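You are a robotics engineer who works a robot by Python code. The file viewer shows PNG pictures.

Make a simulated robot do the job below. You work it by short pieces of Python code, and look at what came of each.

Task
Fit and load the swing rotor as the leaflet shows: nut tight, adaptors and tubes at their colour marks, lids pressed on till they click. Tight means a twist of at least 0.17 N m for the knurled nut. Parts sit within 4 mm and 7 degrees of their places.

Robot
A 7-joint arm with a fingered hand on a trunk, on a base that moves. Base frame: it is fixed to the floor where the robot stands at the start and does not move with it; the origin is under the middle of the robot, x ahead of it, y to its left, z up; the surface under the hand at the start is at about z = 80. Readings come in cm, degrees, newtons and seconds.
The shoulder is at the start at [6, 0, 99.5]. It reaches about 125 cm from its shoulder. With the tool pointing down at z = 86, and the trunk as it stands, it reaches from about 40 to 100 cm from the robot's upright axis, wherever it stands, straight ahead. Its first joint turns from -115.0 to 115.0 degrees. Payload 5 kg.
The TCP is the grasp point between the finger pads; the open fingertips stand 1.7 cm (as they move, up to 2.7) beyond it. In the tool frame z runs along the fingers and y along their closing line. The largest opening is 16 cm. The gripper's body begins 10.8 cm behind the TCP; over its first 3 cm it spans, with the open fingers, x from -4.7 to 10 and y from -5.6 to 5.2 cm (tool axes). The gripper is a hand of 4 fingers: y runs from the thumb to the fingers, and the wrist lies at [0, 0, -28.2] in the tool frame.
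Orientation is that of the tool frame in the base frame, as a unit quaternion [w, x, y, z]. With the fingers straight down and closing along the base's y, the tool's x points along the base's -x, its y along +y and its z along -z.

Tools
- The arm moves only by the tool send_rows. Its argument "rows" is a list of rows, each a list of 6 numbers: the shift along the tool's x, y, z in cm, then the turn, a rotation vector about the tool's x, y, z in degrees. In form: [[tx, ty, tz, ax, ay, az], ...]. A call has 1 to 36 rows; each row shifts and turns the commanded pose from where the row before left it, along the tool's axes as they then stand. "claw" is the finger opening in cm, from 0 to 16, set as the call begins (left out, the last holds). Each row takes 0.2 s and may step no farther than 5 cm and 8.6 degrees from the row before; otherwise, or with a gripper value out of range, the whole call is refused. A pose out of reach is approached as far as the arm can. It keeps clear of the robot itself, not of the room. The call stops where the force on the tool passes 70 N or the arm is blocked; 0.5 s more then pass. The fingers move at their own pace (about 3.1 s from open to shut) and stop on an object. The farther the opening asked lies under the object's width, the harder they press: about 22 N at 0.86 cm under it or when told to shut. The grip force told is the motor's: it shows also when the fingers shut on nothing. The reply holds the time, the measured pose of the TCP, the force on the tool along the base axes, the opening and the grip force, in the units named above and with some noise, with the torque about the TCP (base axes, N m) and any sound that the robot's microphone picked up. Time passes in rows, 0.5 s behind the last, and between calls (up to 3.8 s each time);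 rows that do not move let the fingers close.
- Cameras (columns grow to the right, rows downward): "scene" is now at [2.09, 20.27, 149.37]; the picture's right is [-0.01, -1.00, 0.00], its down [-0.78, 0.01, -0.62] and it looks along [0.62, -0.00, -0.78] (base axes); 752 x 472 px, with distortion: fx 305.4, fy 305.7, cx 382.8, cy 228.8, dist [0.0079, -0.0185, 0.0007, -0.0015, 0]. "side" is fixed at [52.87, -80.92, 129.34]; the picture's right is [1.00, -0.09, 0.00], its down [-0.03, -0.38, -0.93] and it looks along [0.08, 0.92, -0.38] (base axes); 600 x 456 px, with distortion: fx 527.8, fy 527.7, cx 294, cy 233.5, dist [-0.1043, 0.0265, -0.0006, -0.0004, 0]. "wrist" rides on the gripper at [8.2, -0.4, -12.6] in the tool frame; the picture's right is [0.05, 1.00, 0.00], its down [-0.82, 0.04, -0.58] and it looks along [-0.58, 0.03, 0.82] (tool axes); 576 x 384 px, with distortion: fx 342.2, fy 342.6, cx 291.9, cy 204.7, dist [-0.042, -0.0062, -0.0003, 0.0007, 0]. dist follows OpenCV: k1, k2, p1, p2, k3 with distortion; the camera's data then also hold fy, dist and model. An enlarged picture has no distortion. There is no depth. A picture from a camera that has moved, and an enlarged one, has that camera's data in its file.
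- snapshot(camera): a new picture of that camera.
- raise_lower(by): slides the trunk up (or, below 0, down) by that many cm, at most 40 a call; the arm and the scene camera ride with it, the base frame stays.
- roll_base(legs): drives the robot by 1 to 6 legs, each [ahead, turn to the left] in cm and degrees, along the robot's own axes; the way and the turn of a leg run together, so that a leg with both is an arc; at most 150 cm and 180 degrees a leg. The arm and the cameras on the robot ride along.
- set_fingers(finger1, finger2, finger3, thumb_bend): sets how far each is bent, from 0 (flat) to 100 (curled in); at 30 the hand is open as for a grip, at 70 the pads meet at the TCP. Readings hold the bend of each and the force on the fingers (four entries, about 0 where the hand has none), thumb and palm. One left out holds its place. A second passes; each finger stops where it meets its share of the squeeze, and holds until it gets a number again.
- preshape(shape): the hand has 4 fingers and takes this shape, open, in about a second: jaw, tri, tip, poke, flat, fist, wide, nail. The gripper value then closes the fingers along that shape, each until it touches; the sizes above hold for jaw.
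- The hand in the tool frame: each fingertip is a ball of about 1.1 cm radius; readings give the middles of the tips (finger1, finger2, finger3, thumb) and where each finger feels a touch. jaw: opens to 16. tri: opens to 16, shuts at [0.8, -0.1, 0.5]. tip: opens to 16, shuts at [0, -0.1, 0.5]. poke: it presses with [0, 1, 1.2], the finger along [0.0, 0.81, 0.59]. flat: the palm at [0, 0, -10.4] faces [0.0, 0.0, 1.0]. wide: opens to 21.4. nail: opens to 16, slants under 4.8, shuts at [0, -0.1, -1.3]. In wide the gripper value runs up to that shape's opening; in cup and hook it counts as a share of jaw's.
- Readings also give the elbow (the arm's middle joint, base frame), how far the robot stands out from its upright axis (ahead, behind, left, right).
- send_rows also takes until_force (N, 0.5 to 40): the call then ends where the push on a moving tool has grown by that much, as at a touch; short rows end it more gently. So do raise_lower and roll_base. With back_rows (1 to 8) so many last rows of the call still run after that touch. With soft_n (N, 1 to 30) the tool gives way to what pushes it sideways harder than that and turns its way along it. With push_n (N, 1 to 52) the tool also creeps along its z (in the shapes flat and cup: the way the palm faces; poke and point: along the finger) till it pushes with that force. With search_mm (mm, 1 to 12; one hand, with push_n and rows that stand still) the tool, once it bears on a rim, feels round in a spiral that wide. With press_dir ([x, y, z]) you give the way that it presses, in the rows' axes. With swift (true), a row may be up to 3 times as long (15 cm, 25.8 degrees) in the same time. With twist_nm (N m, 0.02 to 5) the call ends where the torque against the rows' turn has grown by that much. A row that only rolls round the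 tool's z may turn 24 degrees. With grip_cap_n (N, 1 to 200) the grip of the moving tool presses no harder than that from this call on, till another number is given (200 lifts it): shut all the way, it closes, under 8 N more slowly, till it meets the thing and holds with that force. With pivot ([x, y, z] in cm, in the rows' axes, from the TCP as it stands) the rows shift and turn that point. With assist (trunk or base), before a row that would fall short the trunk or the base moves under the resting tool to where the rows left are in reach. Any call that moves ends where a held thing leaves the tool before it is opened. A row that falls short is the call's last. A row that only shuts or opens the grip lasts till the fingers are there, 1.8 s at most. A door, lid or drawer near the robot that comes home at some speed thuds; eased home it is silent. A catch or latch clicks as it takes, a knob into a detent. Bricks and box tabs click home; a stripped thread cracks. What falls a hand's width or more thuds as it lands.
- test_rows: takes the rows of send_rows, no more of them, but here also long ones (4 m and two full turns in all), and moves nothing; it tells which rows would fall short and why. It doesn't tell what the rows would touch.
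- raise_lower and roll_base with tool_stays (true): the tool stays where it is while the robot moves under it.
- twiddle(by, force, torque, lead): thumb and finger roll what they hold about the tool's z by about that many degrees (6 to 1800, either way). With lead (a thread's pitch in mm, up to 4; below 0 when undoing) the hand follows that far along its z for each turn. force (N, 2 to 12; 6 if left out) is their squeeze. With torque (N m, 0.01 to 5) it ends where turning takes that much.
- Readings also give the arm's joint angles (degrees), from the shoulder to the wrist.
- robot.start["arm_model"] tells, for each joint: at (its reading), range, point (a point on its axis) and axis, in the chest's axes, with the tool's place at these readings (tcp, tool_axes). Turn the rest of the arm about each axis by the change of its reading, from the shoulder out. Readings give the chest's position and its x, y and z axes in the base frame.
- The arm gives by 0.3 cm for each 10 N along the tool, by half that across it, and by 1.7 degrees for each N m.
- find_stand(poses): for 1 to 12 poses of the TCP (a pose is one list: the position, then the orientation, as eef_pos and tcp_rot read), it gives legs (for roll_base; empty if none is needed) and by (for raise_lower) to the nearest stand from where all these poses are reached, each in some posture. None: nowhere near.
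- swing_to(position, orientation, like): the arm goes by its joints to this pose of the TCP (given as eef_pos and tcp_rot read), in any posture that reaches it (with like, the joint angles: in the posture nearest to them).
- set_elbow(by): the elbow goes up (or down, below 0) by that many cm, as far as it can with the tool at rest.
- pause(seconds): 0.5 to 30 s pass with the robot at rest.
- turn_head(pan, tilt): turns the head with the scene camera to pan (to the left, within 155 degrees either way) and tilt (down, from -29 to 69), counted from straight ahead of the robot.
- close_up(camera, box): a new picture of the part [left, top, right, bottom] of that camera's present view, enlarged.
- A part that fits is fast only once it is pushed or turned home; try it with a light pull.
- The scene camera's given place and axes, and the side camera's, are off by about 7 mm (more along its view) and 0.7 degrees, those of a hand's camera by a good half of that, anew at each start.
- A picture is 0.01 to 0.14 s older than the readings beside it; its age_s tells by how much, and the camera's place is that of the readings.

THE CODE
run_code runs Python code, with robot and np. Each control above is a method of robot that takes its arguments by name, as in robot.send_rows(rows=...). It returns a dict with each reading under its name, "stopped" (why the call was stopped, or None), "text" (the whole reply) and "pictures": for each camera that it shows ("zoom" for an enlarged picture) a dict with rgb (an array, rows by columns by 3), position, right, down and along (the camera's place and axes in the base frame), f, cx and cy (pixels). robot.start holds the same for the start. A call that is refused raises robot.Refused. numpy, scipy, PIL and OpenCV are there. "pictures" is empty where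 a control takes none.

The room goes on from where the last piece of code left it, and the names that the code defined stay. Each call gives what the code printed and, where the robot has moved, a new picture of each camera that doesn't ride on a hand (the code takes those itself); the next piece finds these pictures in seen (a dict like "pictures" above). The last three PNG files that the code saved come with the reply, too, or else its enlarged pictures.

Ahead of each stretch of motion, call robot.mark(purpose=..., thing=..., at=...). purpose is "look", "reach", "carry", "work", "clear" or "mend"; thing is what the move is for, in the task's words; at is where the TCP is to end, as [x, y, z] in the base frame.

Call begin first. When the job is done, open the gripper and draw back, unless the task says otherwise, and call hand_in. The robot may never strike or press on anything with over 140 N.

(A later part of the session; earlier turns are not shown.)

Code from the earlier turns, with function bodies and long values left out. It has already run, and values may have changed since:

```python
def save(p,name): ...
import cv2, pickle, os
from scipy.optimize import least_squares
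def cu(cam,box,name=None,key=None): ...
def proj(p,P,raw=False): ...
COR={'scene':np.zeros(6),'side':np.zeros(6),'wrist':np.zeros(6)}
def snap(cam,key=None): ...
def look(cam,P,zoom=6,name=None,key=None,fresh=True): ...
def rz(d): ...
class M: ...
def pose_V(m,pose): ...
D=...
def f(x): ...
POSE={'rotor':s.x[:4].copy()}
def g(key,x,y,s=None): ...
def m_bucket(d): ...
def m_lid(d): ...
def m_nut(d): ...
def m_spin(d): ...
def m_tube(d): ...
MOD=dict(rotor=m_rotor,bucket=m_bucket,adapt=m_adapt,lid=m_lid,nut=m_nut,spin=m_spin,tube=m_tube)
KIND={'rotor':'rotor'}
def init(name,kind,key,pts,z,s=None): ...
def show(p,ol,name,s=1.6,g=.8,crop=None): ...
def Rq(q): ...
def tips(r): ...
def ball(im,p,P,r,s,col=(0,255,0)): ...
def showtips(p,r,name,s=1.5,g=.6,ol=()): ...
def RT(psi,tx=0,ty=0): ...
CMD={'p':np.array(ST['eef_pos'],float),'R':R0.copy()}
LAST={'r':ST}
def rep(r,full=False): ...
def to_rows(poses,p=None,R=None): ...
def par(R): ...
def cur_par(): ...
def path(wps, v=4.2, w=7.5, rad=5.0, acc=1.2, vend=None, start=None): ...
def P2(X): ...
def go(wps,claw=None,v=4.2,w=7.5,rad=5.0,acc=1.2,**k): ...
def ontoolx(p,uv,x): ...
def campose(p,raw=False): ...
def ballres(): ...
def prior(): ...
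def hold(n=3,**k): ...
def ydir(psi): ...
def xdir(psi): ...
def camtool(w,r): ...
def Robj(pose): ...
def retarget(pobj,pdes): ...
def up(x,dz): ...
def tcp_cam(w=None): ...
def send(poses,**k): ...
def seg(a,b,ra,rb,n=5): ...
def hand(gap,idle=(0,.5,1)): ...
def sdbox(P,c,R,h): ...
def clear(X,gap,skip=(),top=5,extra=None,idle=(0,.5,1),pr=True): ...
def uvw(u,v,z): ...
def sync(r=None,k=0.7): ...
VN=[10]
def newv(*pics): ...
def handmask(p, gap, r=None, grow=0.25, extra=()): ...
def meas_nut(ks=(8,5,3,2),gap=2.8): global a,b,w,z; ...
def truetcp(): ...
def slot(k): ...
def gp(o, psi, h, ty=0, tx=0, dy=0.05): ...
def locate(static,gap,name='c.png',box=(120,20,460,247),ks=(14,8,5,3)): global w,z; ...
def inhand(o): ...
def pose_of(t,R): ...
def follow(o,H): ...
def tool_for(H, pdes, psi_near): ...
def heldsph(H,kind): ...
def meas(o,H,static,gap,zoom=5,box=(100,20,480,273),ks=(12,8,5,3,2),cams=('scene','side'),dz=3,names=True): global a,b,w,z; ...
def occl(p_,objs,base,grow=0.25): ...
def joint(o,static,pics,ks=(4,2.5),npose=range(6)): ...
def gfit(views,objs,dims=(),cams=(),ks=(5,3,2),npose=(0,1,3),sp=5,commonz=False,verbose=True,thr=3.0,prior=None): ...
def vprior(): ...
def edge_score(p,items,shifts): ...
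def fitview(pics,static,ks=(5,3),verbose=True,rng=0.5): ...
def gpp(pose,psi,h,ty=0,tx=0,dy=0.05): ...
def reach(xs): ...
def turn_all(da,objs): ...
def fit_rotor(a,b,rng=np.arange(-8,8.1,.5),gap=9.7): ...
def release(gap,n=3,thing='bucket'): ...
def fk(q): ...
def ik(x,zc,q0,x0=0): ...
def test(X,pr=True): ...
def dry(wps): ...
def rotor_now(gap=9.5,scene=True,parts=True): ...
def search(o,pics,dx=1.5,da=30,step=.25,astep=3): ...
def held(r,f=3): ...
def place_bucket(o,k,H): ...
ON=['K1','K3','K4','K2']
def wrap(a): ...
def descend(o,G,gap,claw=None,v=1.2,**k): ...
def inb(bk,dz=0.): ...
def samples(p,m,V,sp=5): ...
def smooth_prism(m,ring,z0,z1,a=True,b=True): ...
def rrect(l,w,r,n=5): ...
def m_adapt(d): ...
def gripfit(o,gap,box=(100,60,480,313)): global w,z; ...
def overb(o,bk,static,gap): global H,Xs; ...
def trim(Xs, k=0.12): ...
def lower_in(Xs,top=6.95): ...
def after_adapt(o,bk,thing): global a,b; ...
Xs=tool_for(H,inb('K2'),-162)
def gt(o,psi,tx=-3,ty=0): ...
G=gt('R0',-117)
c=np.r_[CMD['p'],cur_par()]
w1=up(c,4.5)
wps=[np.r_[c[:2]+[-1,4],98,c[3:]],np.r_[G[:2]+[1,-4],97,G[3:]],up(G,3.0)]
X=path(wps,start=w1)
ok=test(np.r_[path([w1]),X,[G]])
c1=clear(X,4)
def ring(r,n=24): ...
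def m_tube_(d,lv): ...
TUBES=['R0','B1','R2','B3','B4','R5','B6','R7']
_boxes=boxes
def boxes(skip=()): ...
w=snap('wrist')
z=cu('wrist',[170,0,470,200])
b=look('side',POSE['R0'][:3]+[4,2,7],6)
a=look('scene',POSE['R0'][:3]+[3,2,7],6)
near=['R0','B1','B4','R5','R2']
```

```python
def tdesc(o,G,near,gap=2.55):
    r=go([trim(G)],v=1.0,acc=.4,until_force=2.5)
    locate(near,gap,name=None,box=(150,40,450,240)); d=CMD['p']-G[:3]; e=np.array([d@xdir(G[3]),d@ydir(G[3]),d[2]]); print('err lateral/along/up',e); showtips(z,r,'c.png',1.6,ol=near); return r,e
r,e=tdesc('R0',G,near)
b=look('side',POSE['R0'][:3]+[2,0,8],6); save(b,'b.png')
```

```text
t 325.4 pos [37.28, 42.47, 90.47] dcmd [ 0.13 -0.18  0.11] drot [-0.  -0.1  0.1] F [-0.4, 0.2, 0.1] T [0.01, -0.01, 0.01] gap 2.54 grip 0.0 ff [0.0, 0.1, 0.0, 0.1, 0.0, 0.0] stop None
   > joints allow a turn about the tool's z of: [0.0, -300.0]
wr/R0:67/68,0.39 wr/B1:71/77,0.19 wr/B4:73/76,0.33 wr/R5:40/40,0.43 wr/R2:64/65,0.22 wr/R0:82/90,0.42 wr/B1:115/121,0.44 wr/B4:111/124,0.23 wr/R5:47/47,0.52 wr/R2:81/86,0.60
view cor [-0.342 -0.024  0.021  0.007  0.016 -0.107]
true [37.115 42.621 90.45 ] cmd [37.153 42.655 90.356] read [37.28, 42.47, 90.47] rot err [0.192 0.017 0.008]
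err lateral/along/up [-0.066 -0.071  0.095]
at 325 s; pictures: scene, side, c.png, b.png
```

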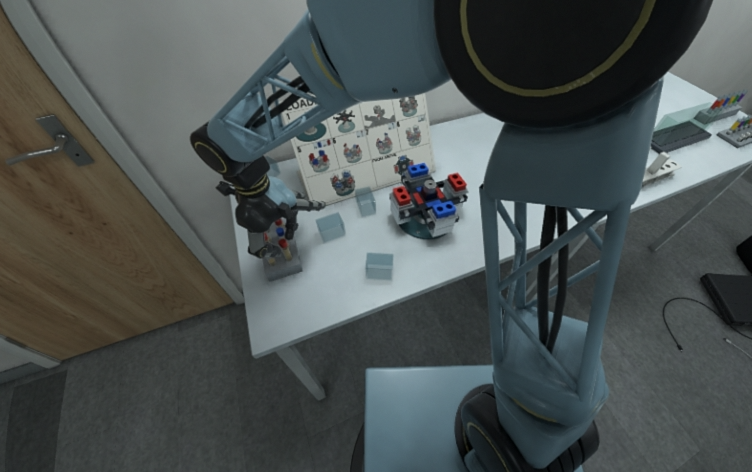

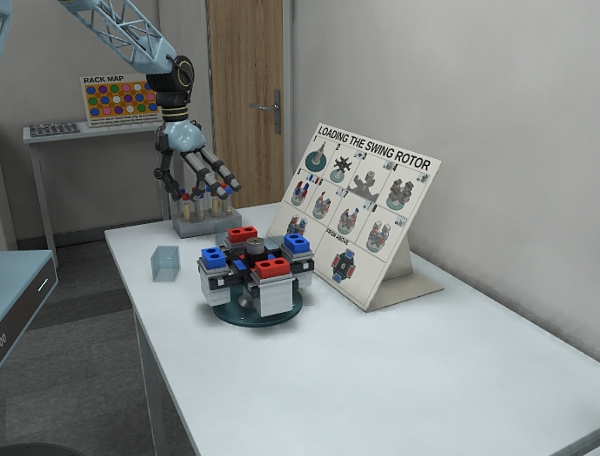

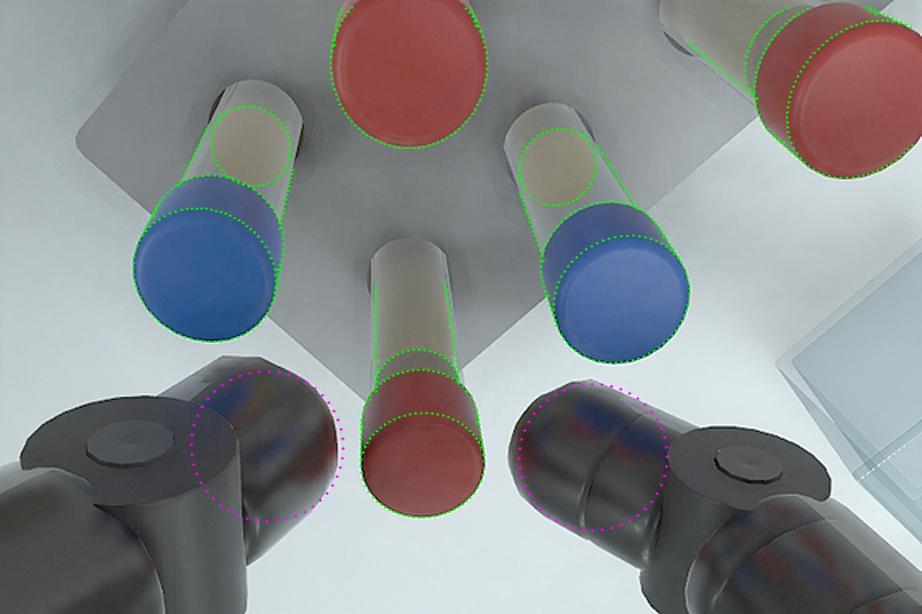

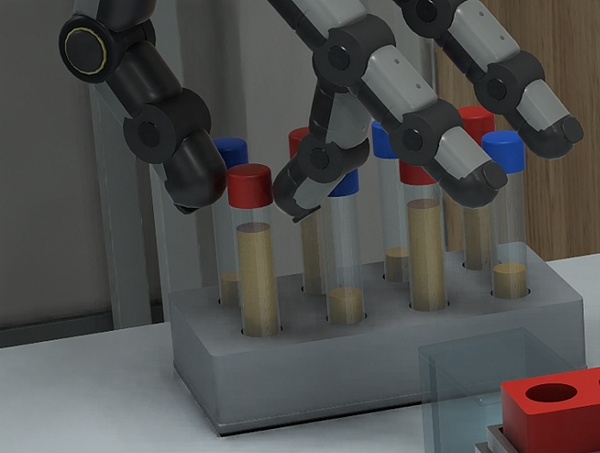

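```python
r=hold(2,claw=0.9,grip_cap_n=7); print(held(r))
def tgrip(o,box=(170,60,430,233)):
    global w,z
    w=snap('wrist'); z=cu('wrist',list(box)); z['vid']=w['vid']='v%d'%VN[0]; handmask(z,1.9,grow=0.1)
    gfit([(z,[o])],[o],ks=(6,4,2.5),npose=(0,1)); CMD['p']=truetcp()[0]
    H=inhand(o); print('in hand',H[0]); show(z,[o],'c.png',1.6,.65); return H
H=tgrip('R0')
def hole(ad,psi,near):
    p=POSE[ad]; d=rz(p[3])[:2,0]; s=np.sign(d@xdir(psi)[:2])*(1 if near else -1)
    return np.r_[p[:2]+s*D['a_hx']*d,p[2]+D['a_h']]
def tube_tool(H,bot,psi):
    # tool pose with yaw psi that stands the held tube upright with its origin at bot
    ax=H[1][:,2]
    f=lambda t:(RT(psi,t[0],t[1])@ax)[:2]
    t=least_squares(f,[0,0]).x; R=RT(psi,*t); return np.r_[np.array(bot)-R@H[0],psi,t]
def rot_all(gap):
    pics=rotor_now(gap); return pics
pics=rot_all(1.9)
ad4=['AR1','AR2','AB1','AB2']
gfit([(p_,ad4) for p_ in pics],ad4,ks=(4,2.5),npose=(0,1,2,3))
show(pics[0],ad4,'b.png',1.5,.65); show(pics[1],ad4,'a.png',1.3,.65)
```

```text
t 326.9 pos [37.29, 42.47, 90.46] dcmd [ 0.17 -0.15  0.01] drot [-0.  -0.1  0.1] F [-0.1, 0.1, 0.2] T [0.0, 0.01, -0.02] gap 1.35 grip 7.3 ff [0.0, 6.6, 0.0, 0.0, 6.6, 0.1] stop None
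   > mean force: [-0.08, 0.0, -0.38]
   > touch: [-, [0.09, 0.87, 0.6], -, [-0.02, -0.88, 0.51]]
   > joints allow a turn about the tool's z of: [0.0, -300.0]
True
wr/R0:90/100,0.47
R0 [37.126 42.67  79.99   0.     0.     0.   ]
in hand [ 0.041 -0.568 10.443]
si/rotor:684/982,0.57 sc/rotor:865/1286,0.51
rotor [53.414  6.654 86.746 18.637 -0.028  0.032]
si/AR1:125/173,0.33 si/AR2:115/202,0.28 si/AB1:113/173,0.56 si/AB2:94/180,0.46 sc/AR1:112/196,0.32 sc/AR2:123/194,0.50 sc/AB1:132/193,0.29 sc/AB2:121/208,0.25
AR1 [51.047 14.302 83.334 18.744  0.     0.   ]
AR2 [  56.03    -1.046   83.34  -161.345    0.       0.   ]
AB1 [ 61.066   9.053  83.338 -71.491   0.      0.   ]
AB2 [ 45.949   3.919  83.341 -71.916   0.      0.   ]
at 327 s; pictures: scene, side, c.png, b.png, a.png
```

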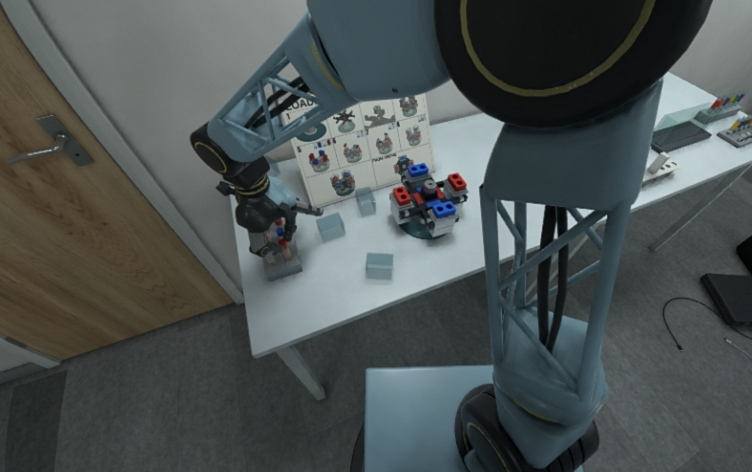

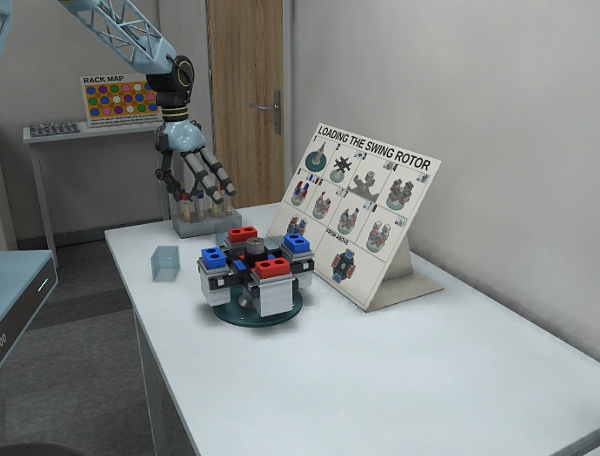

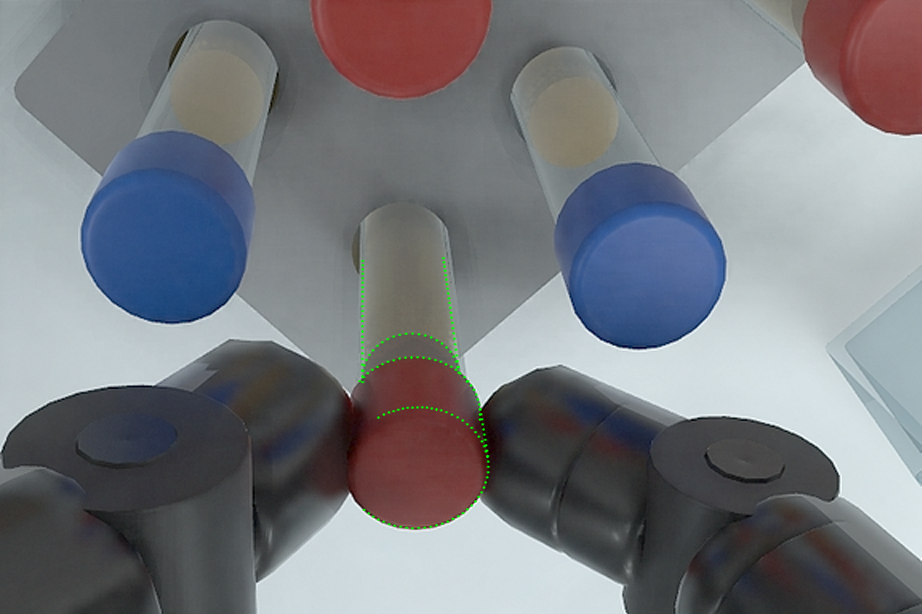

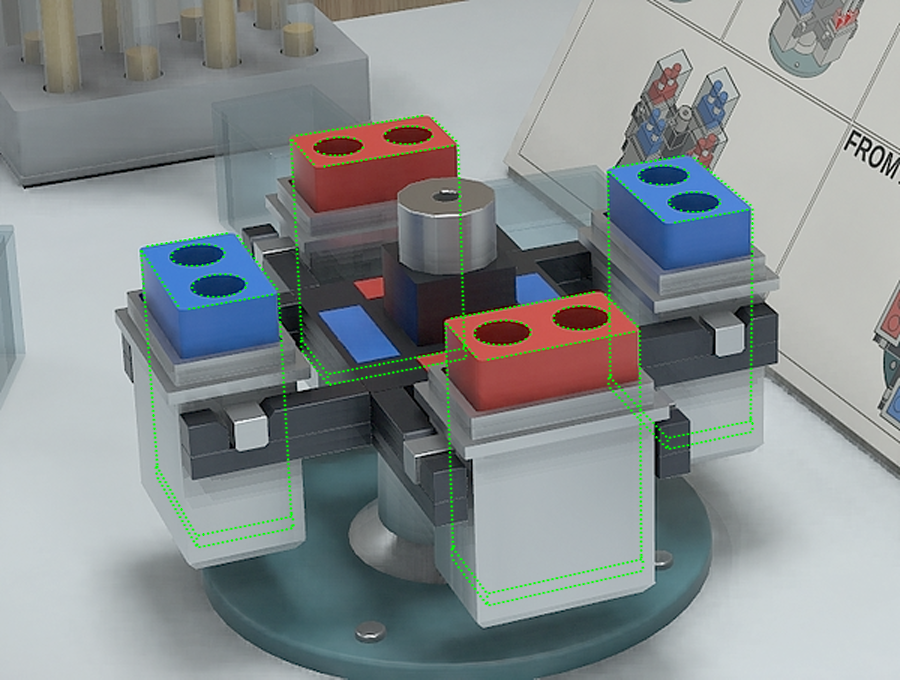

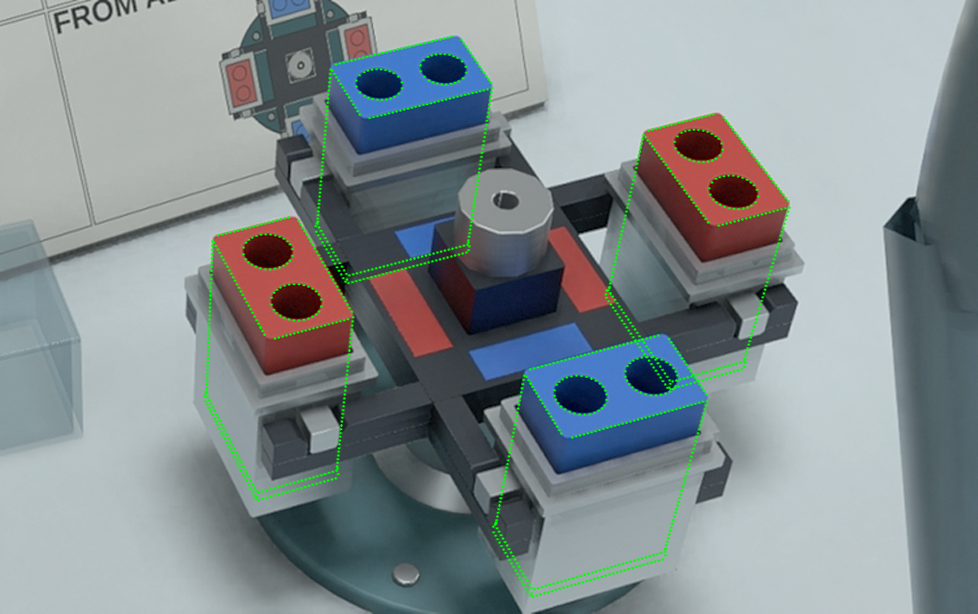

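```python
psi=POSE['AR2'][3]; hp=hole('AR2',psi,False); print(psi,hp)
Xh=tube_tool(H,hp+[0,0,0.3],psi); print(Xh)
c=np.r_[CMD['p'],cur_par()]
wps=[up(c,8.5),np.r_[42,28,105,c[3]-8,c[4],0],np.r_[Xh[:2]+[-1,4],105.2,Xh[3:]+[3,0,0]],Xh]
X=path(wps,v=4,acc=.8,rad=[3.5,5,5]); print(len(X)); ok=test(np.r_[X,[up(Xh,-8)]])
c1=clear(X[4:-2],1.9,skip=['R0'],extra=heldsph(H,'tube')); c2=clear(up(Xh,-8.2),2.6,skip=['R0']); print(np.round(X[:6],2))
```

```text
-161.34525268359454 [54.84  -1.448 91.763]
[  54.808   -1.481  102.521 -161.345   -3.      -0.   ]
20
every row is in reach
[(1.1, 'AR2', 'held', 13), (1.88, 'nut', 'held', 10), (2.63, 'spin', 'held', 10), (2.69, 'K1', 'held', 13), (2.83, 'B1', 'held', 0)]
[(0.98, 'AR2', 'ttip', 0), (2.33, 'K1', 'tnail', 0), (2.58, 'nut', 'ttip', 0), (3.45, 'rotor', 'tnail', 0), (3.95, 'spin', 'th', 0)]
[[  37.13   42.62   91.02 -117.     -3.      0.  ]
 [  37.13   42.62   92.37 -117.     -3.      0.  ]
 [  37.13   42.62   94.5  -117.     -3.      0.  ]
 [  37.22   42.33   97.38 -117.16   -3.      0.  ]
 [  38.     40.    100.01 -118.43   -3.      0.  ]
 [  39.16   36.51  101.48 -120.34   -3.      0.  ]]
at 327 s; pictures: scene, side
```

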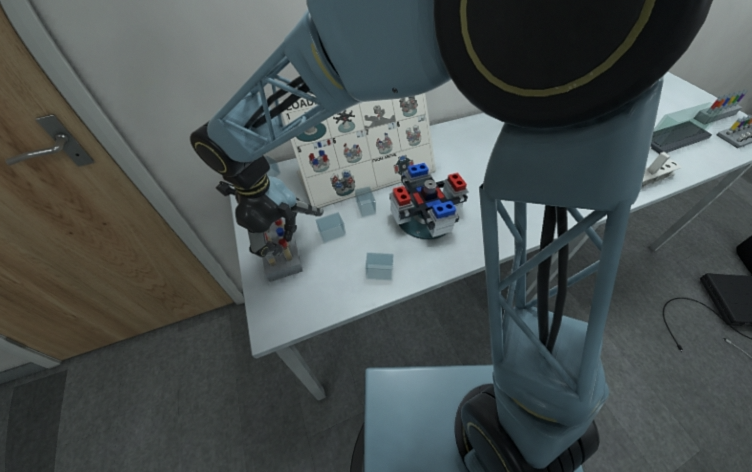

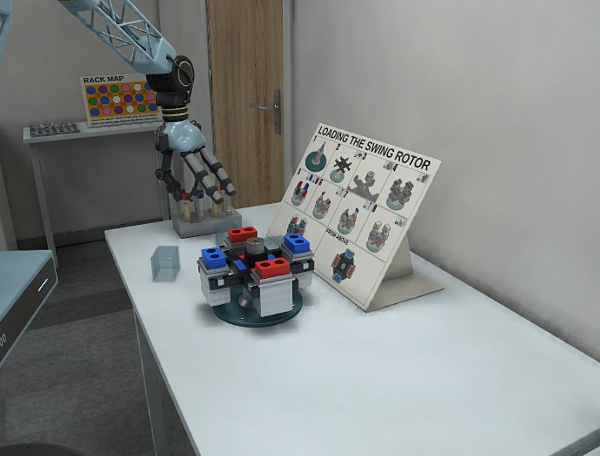

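```python
wps=[up(c,9),np.r_[42,28,105.5,c[3]-8,c[4],0],np.r_[Xh[:2]+[-1,3],105.8,Xh[3:]+[3,0,0]],Xh]
robot.mark(purpose='carry',thing='red tube',at=[float(v) for v in up(Xh,-8.2)[:3]])
if ok:
    r=go(wps,v=4,acc=.8,rad=[3.5,5,4])
    follow('R0',H)
    w=snap('wrist'); z=cu('wrist',[190,20,410,167]); P=hp+[0,0,4.5]; b=look('side',P,6); a=look('scene',P,6)
    save(z,'c.png'); save(b,'b.png'); save(a,'a.png')
```

```text
t 331.6 pos [54.93, -1.52, 102.73] dcmd [ 0.12 -0.04  0.21] drot [-0.2  0.3  0.1] F [0.2, -0.6, -0.5] T [0.0, 0.01, -0.01] gap 1.34 grip 7.3 ff [0.0, 6.5, 0.0, 0.1, 6.5, 0.0] stop None
   > touch: [-, [0.19, 0.92, 0.53], -, [0.01, -0.84, 0.6]]
   > joints allow a turn about the tool's z of: [100.0, -240.0]
at 332 s; pictures: scene, side, c.png, b.png, a.png
```

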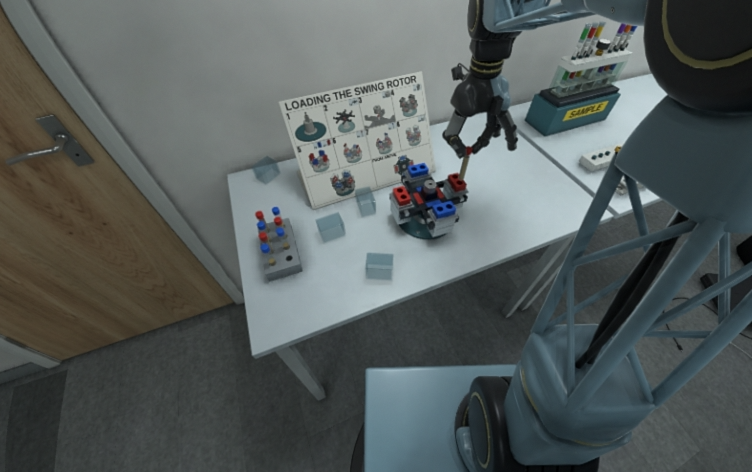

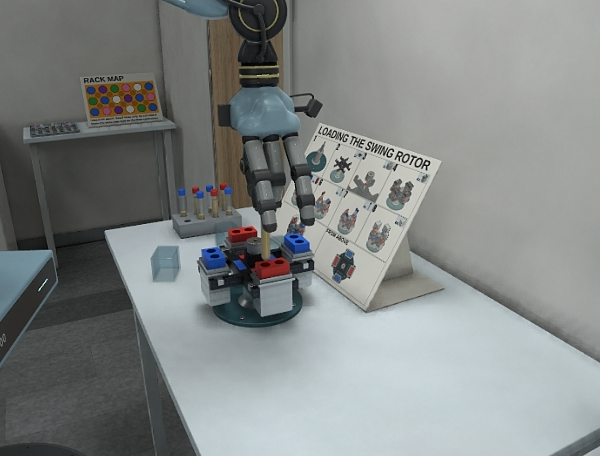

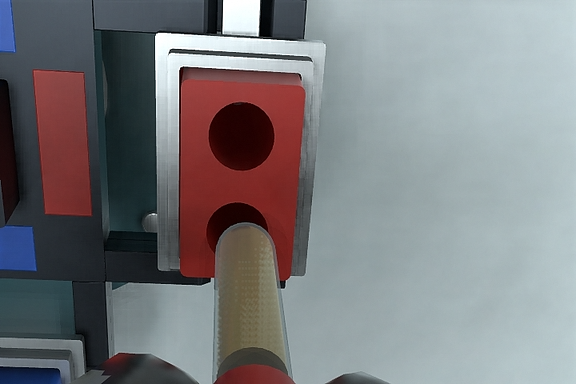

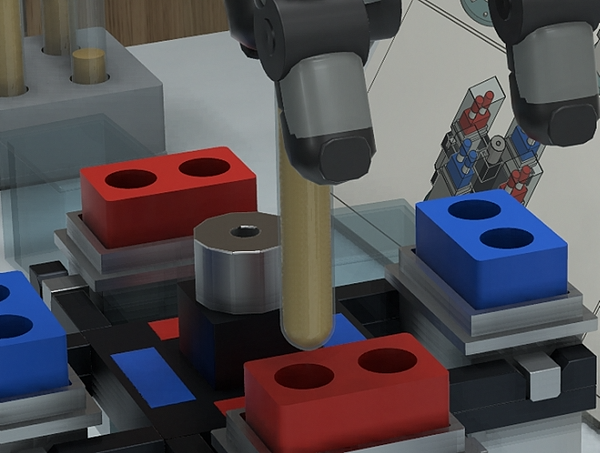

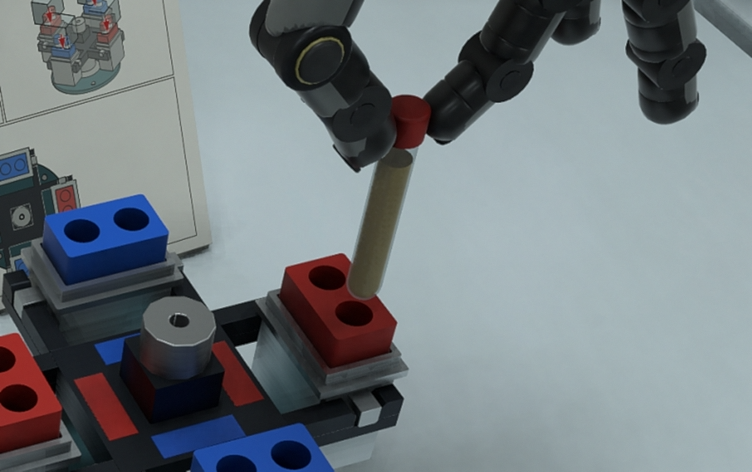

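```python
D['t_br']=0.79
def m_held(d,lv):
    dd=dict(d); dd['t_z0']=1.4; return m_tube_(dd,lv)
MOD['heldR']=lambda d:m_held(d,d['t_lvR']); MOD['heldB']=lambda d:m_held(d,d['t_lvB'])
def overt(o,ad,static,hp,box=(170,10,430,183),names=True):
    global H,w,z,a,b
    KIND[o]='held'+o[0]
    w=snap('wrist'); z=cu('wrist',list(box)); follow(o,H); m=MOD[KIND[o]](D)
    for p_ in(w,z):
        handmask(p_,1.9,grow=.15); V=np.r_[pose_V(m,POSE[o]),[POSE[o][:3]+[0,0,.3]]]; q=proj(p_,V); mk=p_['mask'].astype(np.uint8); p_['hm']=p_['mask'].copy()
        hull=cv2.convexHull(q.astype(np.int32)); cv2.fillConvexPoly(mk,hull,0); cv2.polylines(mk,[hull],True,0,int(p_['f']*0.03)); p_['mask']=mk>0
    fitview([w,z],static); CMD['p']=truetcp()[0]; follow(o,H); pred=POSE[o].copy()
    z['mask']=z['hm']; P=POSE[o][:3]+[0,0,4.2]; a=look('scene',P,6); b=look('side',P,6)
    for p_ in(a,b): handmask(p_,1.9,grow=.15)
    gfit([(z,[o]),(a,[o]),(b,[o])],[o],ks=(12,8,5,3),npose=(0,1,2,4,5))
    H=inhand(o); bot=POSE[o][:3]+Robj(POSE[o])@[0,0,1.2]; print('ball',bot,'hole',hp,'off',bot[:2]-hp[:2],'tilt',POSE[o][4:])
    if names: show(b,[o,ad],'b.png',1.4,.65); show(z,[o,ad],'c.png',1.4,.65); show(a,[o,ad],'a.png',1.2,.65)
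overt('R0','AR2',['AR2','K1','rotor'],hp)
```

```text
wr/AR2:81/83,0.57 wr/K1:185/219,0.62 wr/rotor:558/639,0.42 wr/AR2:177/191,1.01 wr/K1:399/497,0.88 wr/rotor:624/669,0.65
view cor [-0.048  0.16  -0.021 -0.012  0.005 -0.08 ]
wr/R0:83/91,0.65 sc/R0:85/90,0.39 si/R0:56/56,0.51
R0 [ 54.926  -1.51   92.206 -44.345  -0.031   0.735]
ball [54.942 -1.51  93.406] hole [54.84  -1.448 91.763] off [ 0.101 -0.061] tilt [-0.031  0.735]
at 332 s; pictures: b.png, c.png, a.png
```

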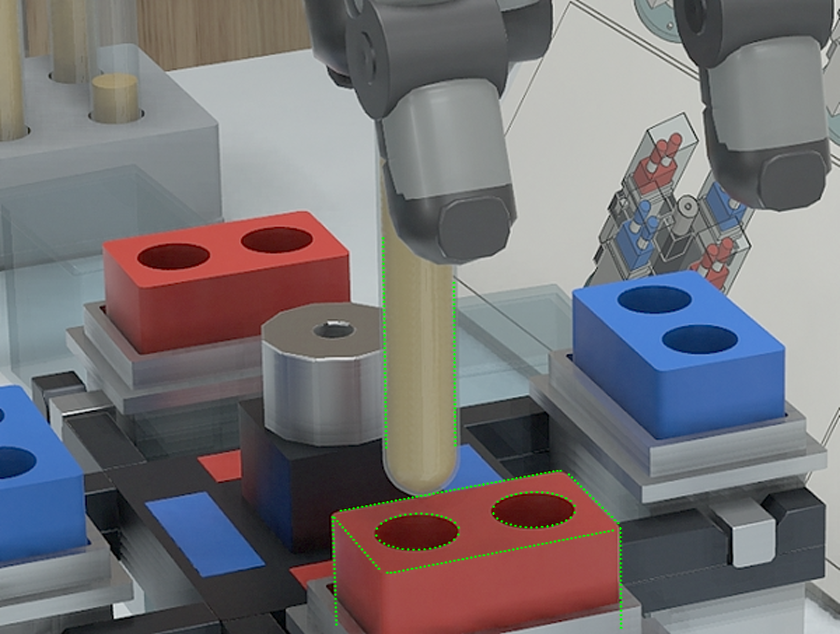

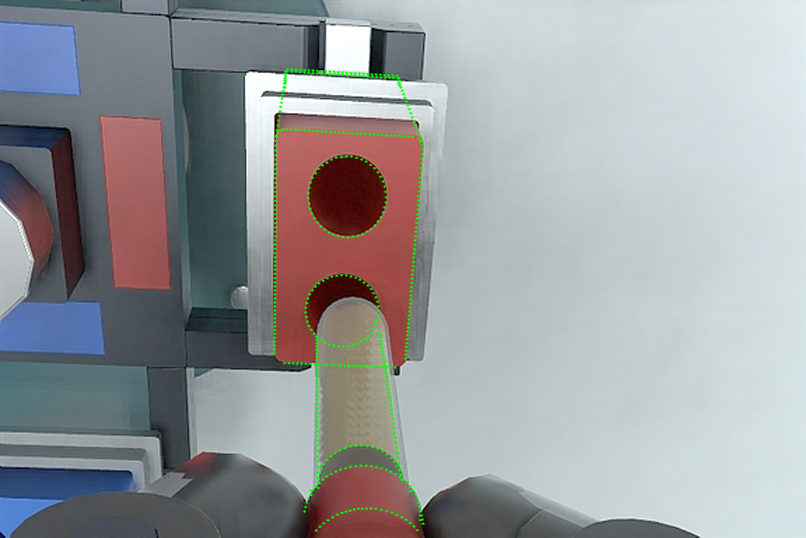

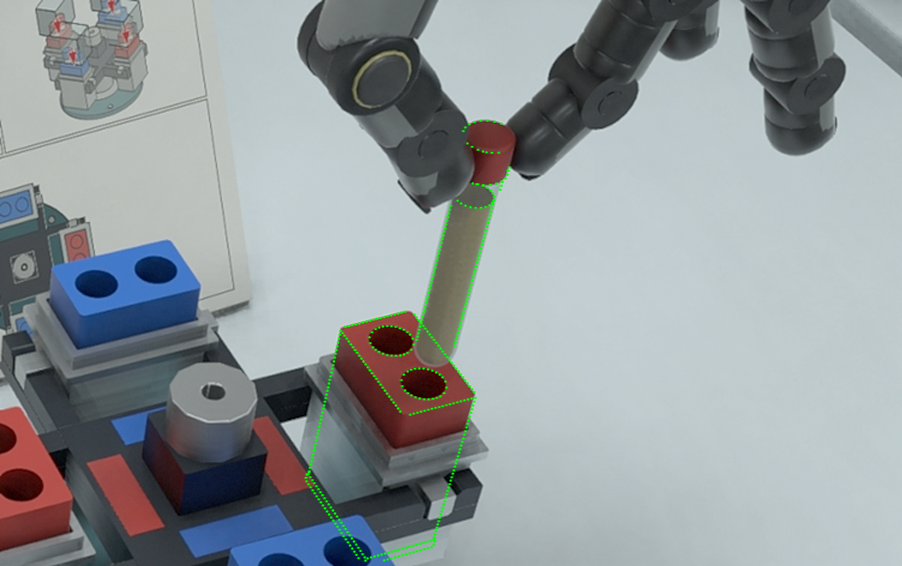

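```python
def tube_in(hp,psi,depth=8.4):
    global Xs
    Xs=tube_tool(H,hp+[0,0,-depth],psi); Xt=trim(Xs)
    r=go([up(Xt,depth-0.5),up(Xt,1.2),Xt],v=.9,acc=.2,rad=.3,until_force=2.5)
    print('left',CMD['p'][2]-Xs[2]); return r
r=tube_in(hp,psi)
follow('R0',H); print(POSE['R0'])
w=snap('wrist'); z=cu('wrist',[170,60,430,233]); P=hp+[0,0,1]; b=look('side',P,6); a=look('scene',P,6)
save(z,'c.png'); save(b,'b.png'); save(a,'a.png')
```

```text
t 336.1 pos [54.87, -1.35, 93.92] dcmd [-0.    0.16 -0.16] drot [ 0.1 -0.3  0.1] F [-0.7, 0.1, 0.7] T [-0.01, -0.02, -0.01] gap 1.36 grip 7.0 ff [0.0, 7.0, 0.1, 0.1, 6.7, 0.0] stop stopped in row 14: the force on the tool changed by as much as was asked; the commanded pose now lies on the row's line, as far along as the tool got
   > touch: [-, [0.08, 0.91, 0.55], -, [-0.01, -0.9, 0.33]]
   > joints allow a turn about the tool's z of: [100.0, -220.0]
   > stopped in row 14: the force on the tool changed by as much as was asked; the commanded pose now lies on the row's line, as far along as the tool got
left 0.2592305742510348
[ 54.95   -1.476  83.622 -44.327  -0.     -0.   ]
at 336 s; pictures: scene, side, c.png, b.png, a.png
```

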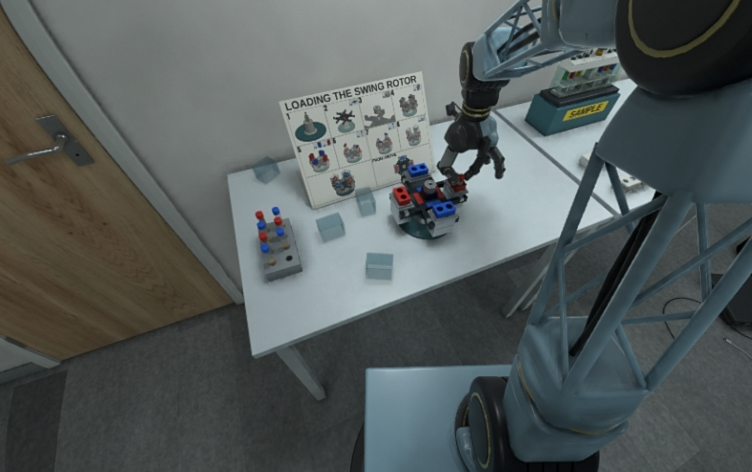

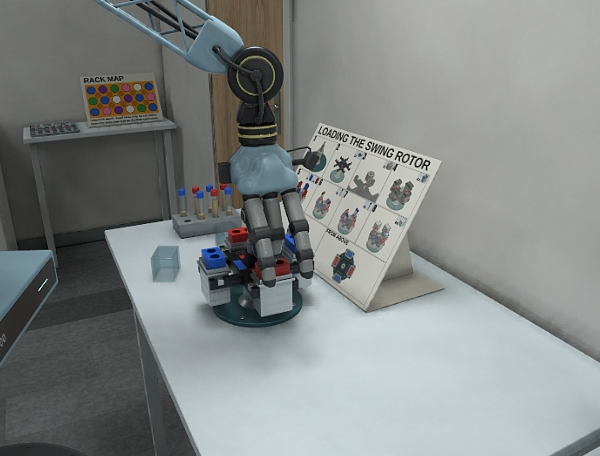

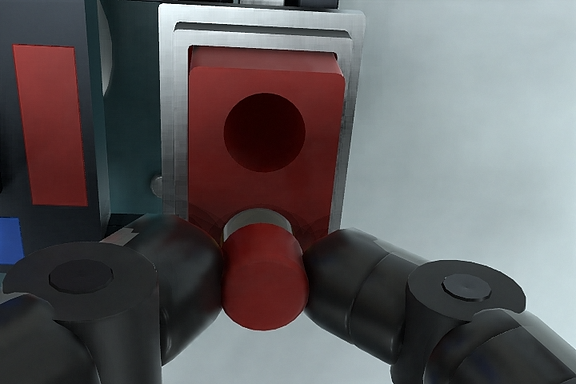

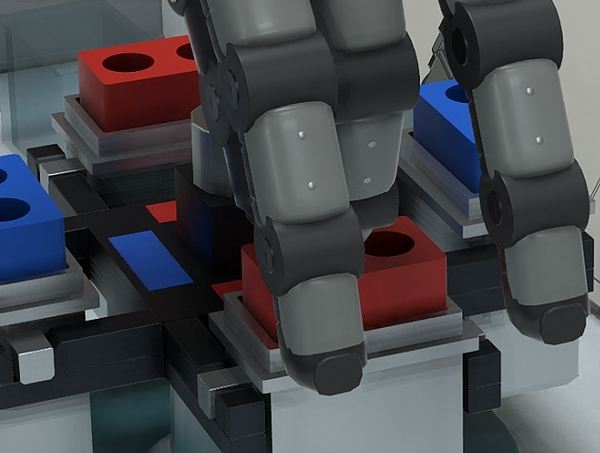

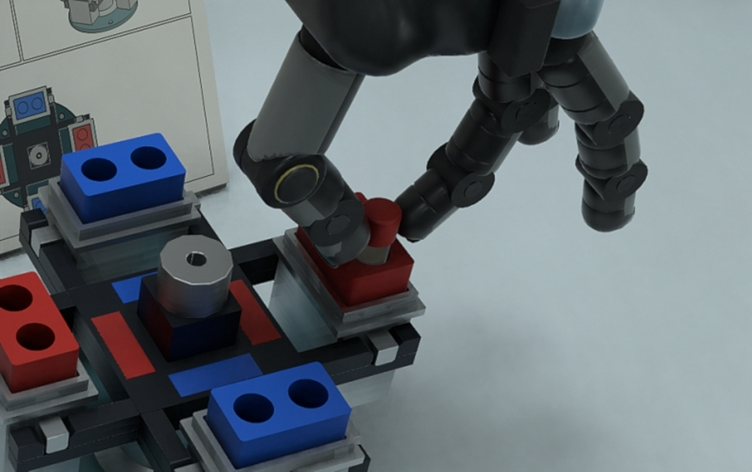

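```python
r=release(2.55,n=2,thing='red tube')
def m_seat(d):
    m=M(); smooth_prism(m,ring(d['t_r']),d['t_h']-d['t_c'],d['t_h']-.08); return m.done()
MOD['seat']=m_seat
def seated(o,ad,hp,bk,zs=83.55):
    global a
    KIND[o]='seat'; POSE[o]=np.r_[hp[:2],zs,0,0,0]; ON.append(o)
    locate([ad,bk,'rotor'],2.55,name=None,box=(130,40,470,267))
    a=look('scene',hp+[0,0,1],6); handmask(a,2.55,grow=.1); handmask(z,2.55,grow=.1)
    gfit([(z,[o]),(a,[o])],[o],ks=(10,6,3,2),npose=(0,1,2)); print('top',POSE[o][2]+D['t_h'],'off',POSE[o][:2]-hp[:2])
    show(z,[o,ad],'c.png',1.4,.65); show(a,[o,ad],'a.png',1.2,.65)
seated('R0','AR2',hp,'K1')
for o,ps in [('R7',(-125,-120,-115,-110)),('R5',(-35,-30,-25,-20)),('R2',(-35,-30,-25,-20))]:
    print(o,[(p_,clear(gt(o,p_),2.55,skip=[o,'R7'],pr=False)[0][:3]) for p_ in ps])
```

```text
t 337.9 pos [54.88, -1.34, 93.9] dcmd [ 0.01  0.17 -0.18] drot [ 0.3 -0.1  0.1] F [-1.0, -0.2, -0.5] T [-0.03, 0.01, -0.03] gap 2.51 grip 0.1 ff [0.0, 0.1, 0.1, 0.1, 0.0, 0.0] stop None
   > mean force: [0.01, 0.12, 0.15]
   > joints allow a turn about the tool's z of: [100.0, -220.0]
wr/AR2:87/114,0.81 wr/K1:215/263,0.40 wr/rotor:603/702,0.46 wr/AR2:140/209,0.78 wr/K1:326/429,0.65 wr/rotor:364/446,0.60
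view cor [ 0.054 -0.01   0.042 -0.003  0.019 -0.083]
true [54.902 -1.43  94.017] cmd [54.875 -1.508 94.075] read [54.88, -1.34, 93.9] rot err [0.348 0.205 0.116]
wr/R0:39/45,0.35 sc/R0:33/36,0.37
R0 [54.923 -1.452 83.621  0.     0.     0.   ]
top 94.17067527991665 off [ 0.082 -0.004]
R7 [(-125, (0.3, 'B3', 'ftip')), (-120, (0.54, 'B6', 'ttip')), (-115, (0.33, 'B6', 'ttip')), (-110, (0.08, 'B6', 'ttip'))]
R5 [(-35, (-0.14, 'B4', 'ttip')), (-30, (0.12, 'B4', 'ttip')), (-25, (0.36, 'B4', 'ttip')), (-20, (0.34, 'B1', 'ttip'))]
R2 [(-35, (-0.14, 'B1', 'ttip')), (-30, (0.12, 'B1', 'ttip')), (-25, (0.36, 'B1', 'ttip')), (-20, (0.52, 'B6', 'ftip'))]
at 338 s; pictures: scene, side, c.png, a.png
```

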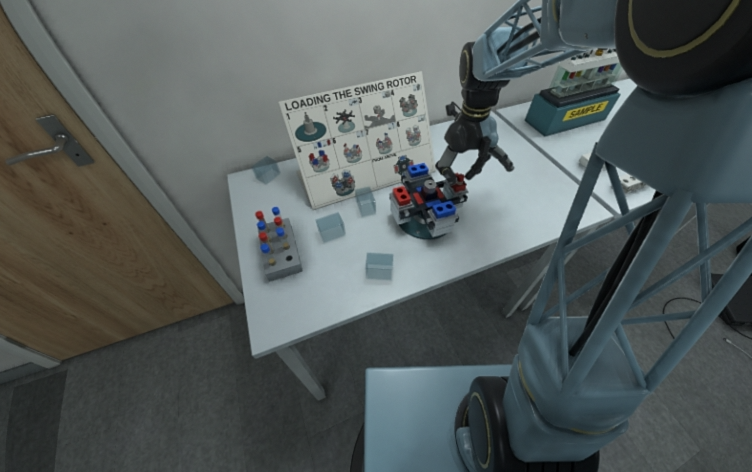

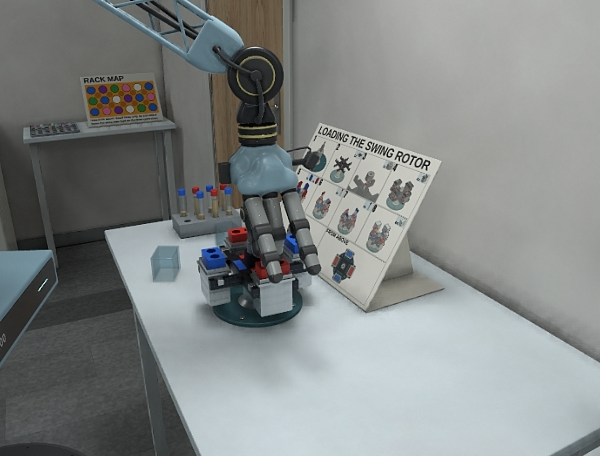

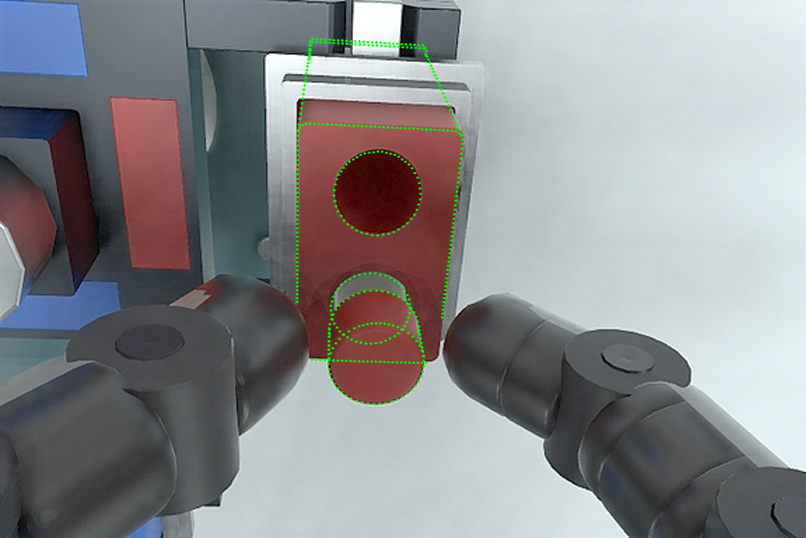

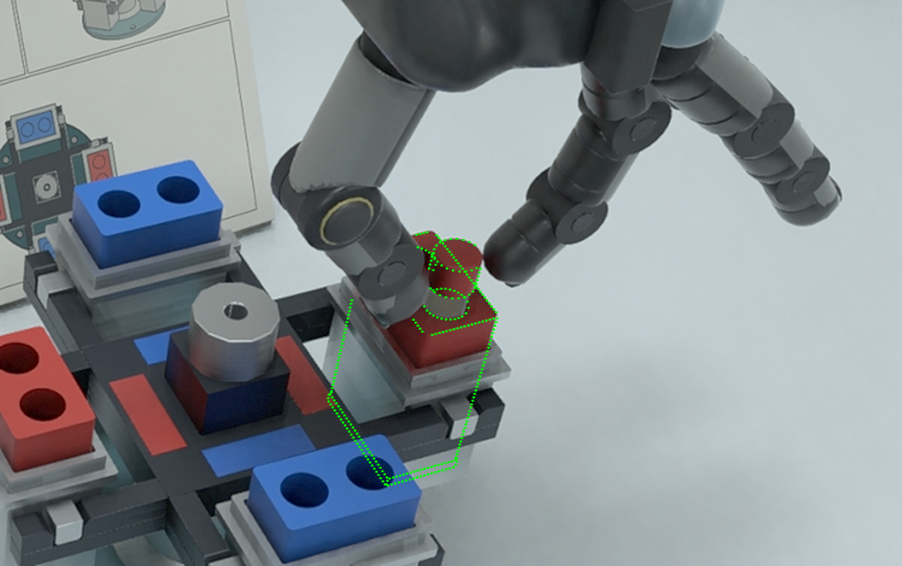

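```python
def inrack(): return [k for k in TUBES if KIND[k].startswith('tube')]
def goto_tube(o,psi,mid=None,thing='red tube'):
    global G,near,r,e
    G=gt(o,psi); c=np.r_[CMD['p'],cur_par()]; d=G[:2]-c[:2]; d/=np.linalg.norm(d)
    wps=[up(c,5.5)]+([mid] if mid is not None else [])+[np.r_[G[:2]-3*d,97.5,G[3]+0.04*(c[3]-G[3]),G[4:]],up(G,3.0)]
    X=path(wps,rad=[3]+[5]*3); ok=test(np.r_[X,[G]]); c1=clear(X[2:],2.55); c2=clear(G,2.55,skip=[o])
    if not(ok and c1[0][0]>0.7 and c2[0][0]>0.25): print('NOT MOVED'); return False
    robot.mark(purpose='reach',thing=thing,at=[float(v) for v in G[:3]])
    r=go(wps,rad=[3]+[5]*3)
    if r['stopped']: return False
    near=[o]+[k for k in inrack() if k!=o and np.linalg.norm(POSE[k][:2]-POSE[o][:2])<8.5]
    locate(near,2.55,box=(150,0,450,200),name='a.png')
    if np.linalg.norm(CMD['p'][:2]-G[:2])>0.6: print('large offset'); return False
    r,e=tdesc(o,G,near); return r['stopped'] is None
ok=goto_tube('R7',-120)
```

```text
every row is in reach
[(1.46, 'R7', 'ttip', 15), (1.63, 'B6', 'ttip', 15), (1.78, 'B3', 'fnail', 15), (3.23, 'R0', 'fnail', 0), (4.12, 'R2', 'ftip', 15)]
[(0.54, 'B6', 'ttip', 0), (0.56, 'B3', 'ftip', 0), (3.34, 'R5', 'th', 0), (3.58, 'R2', 'ftip', 0), (4.38, 'leaflet', 'idle', 0)]
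t 341.9 pos [45.8, 50.03, 93.51] dcmd [-0.25  0.    0.15] drot [-0.1  0.1  0.1] F [-0.1, -0.1, -0.2] T [0.0, 0.02, 0.01] gap 2.52 grip 0.1 ff [0.0, 0.1, 0.0, 0.0, 0.0, 0.0] stop None
   > joints allow a turn about the tool's z of: [0.0, -300.0]
wr/R7:62/62,0.27 wr/B1:56/56,0.21 wr/R2:56/62,0.29 wr/B3:10/10,0.26 wr/R5:0/0,0.00 wr/B6:20/20,0.36 wr/R7:73/74,0.30 wr/B1:0/0,0.00 wr/R2:13/13,0.96 wr/B3:25/27,0.39 wr/R5:0/0,0.00 wr/B6:22/22,0.30
view cor [-0.283  0.05   0.078  0.003 -0.019 -0.011]
true [45.711 50.068 93.393] cmd [46.048 50.029 93.356] read [45.8, 50.03, 93.51] rot err [ 0.022  0.004 -0.148]
t 343.9 pos [46.1, 49.91, 90.27] dcmd [ 0.17 -0.13 -0.09] drot [-0.  -0.   0.1] F [0.5, 0.4, 0.0] T [-0.01, 0.02, 0.0] gap 2.52 grip 0.1 ff [0.1, 0.0, 0.1, 0.0, 0.0, 0.0] stop None
   > joints allow a turn about the tool's z of: [0.0, -300.0]
wr/R7:65/68,0.25 wr/B1:64/67,0.28 wr/R2:67/71,0.26 wr/B3:23/23,0.22 wr/R5:21/21,0.23 wr/B6:25/25,0.50 wr/R7:84/91,0.43 wr/B1:3/4,0.73 wr/R2:23/24,0.77 wr/B3:14/15,0.41 wr/R5:0/0,0.00 wr/B6:16/17,0.32
view cor [-0.279  0.009  0.134  0.013 -0.015 -0.011]
true [45.97  50.013 90.21 ] cmd [45.929 50.043 90.356] read [46.1, 49.91, 90.27] rot err [-0.001  0.057 -0.201]
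err lateral/along/up [-0.053 -0.06  -0.145]
at 344 s; pictures: scene, side, a.png, c.png
```

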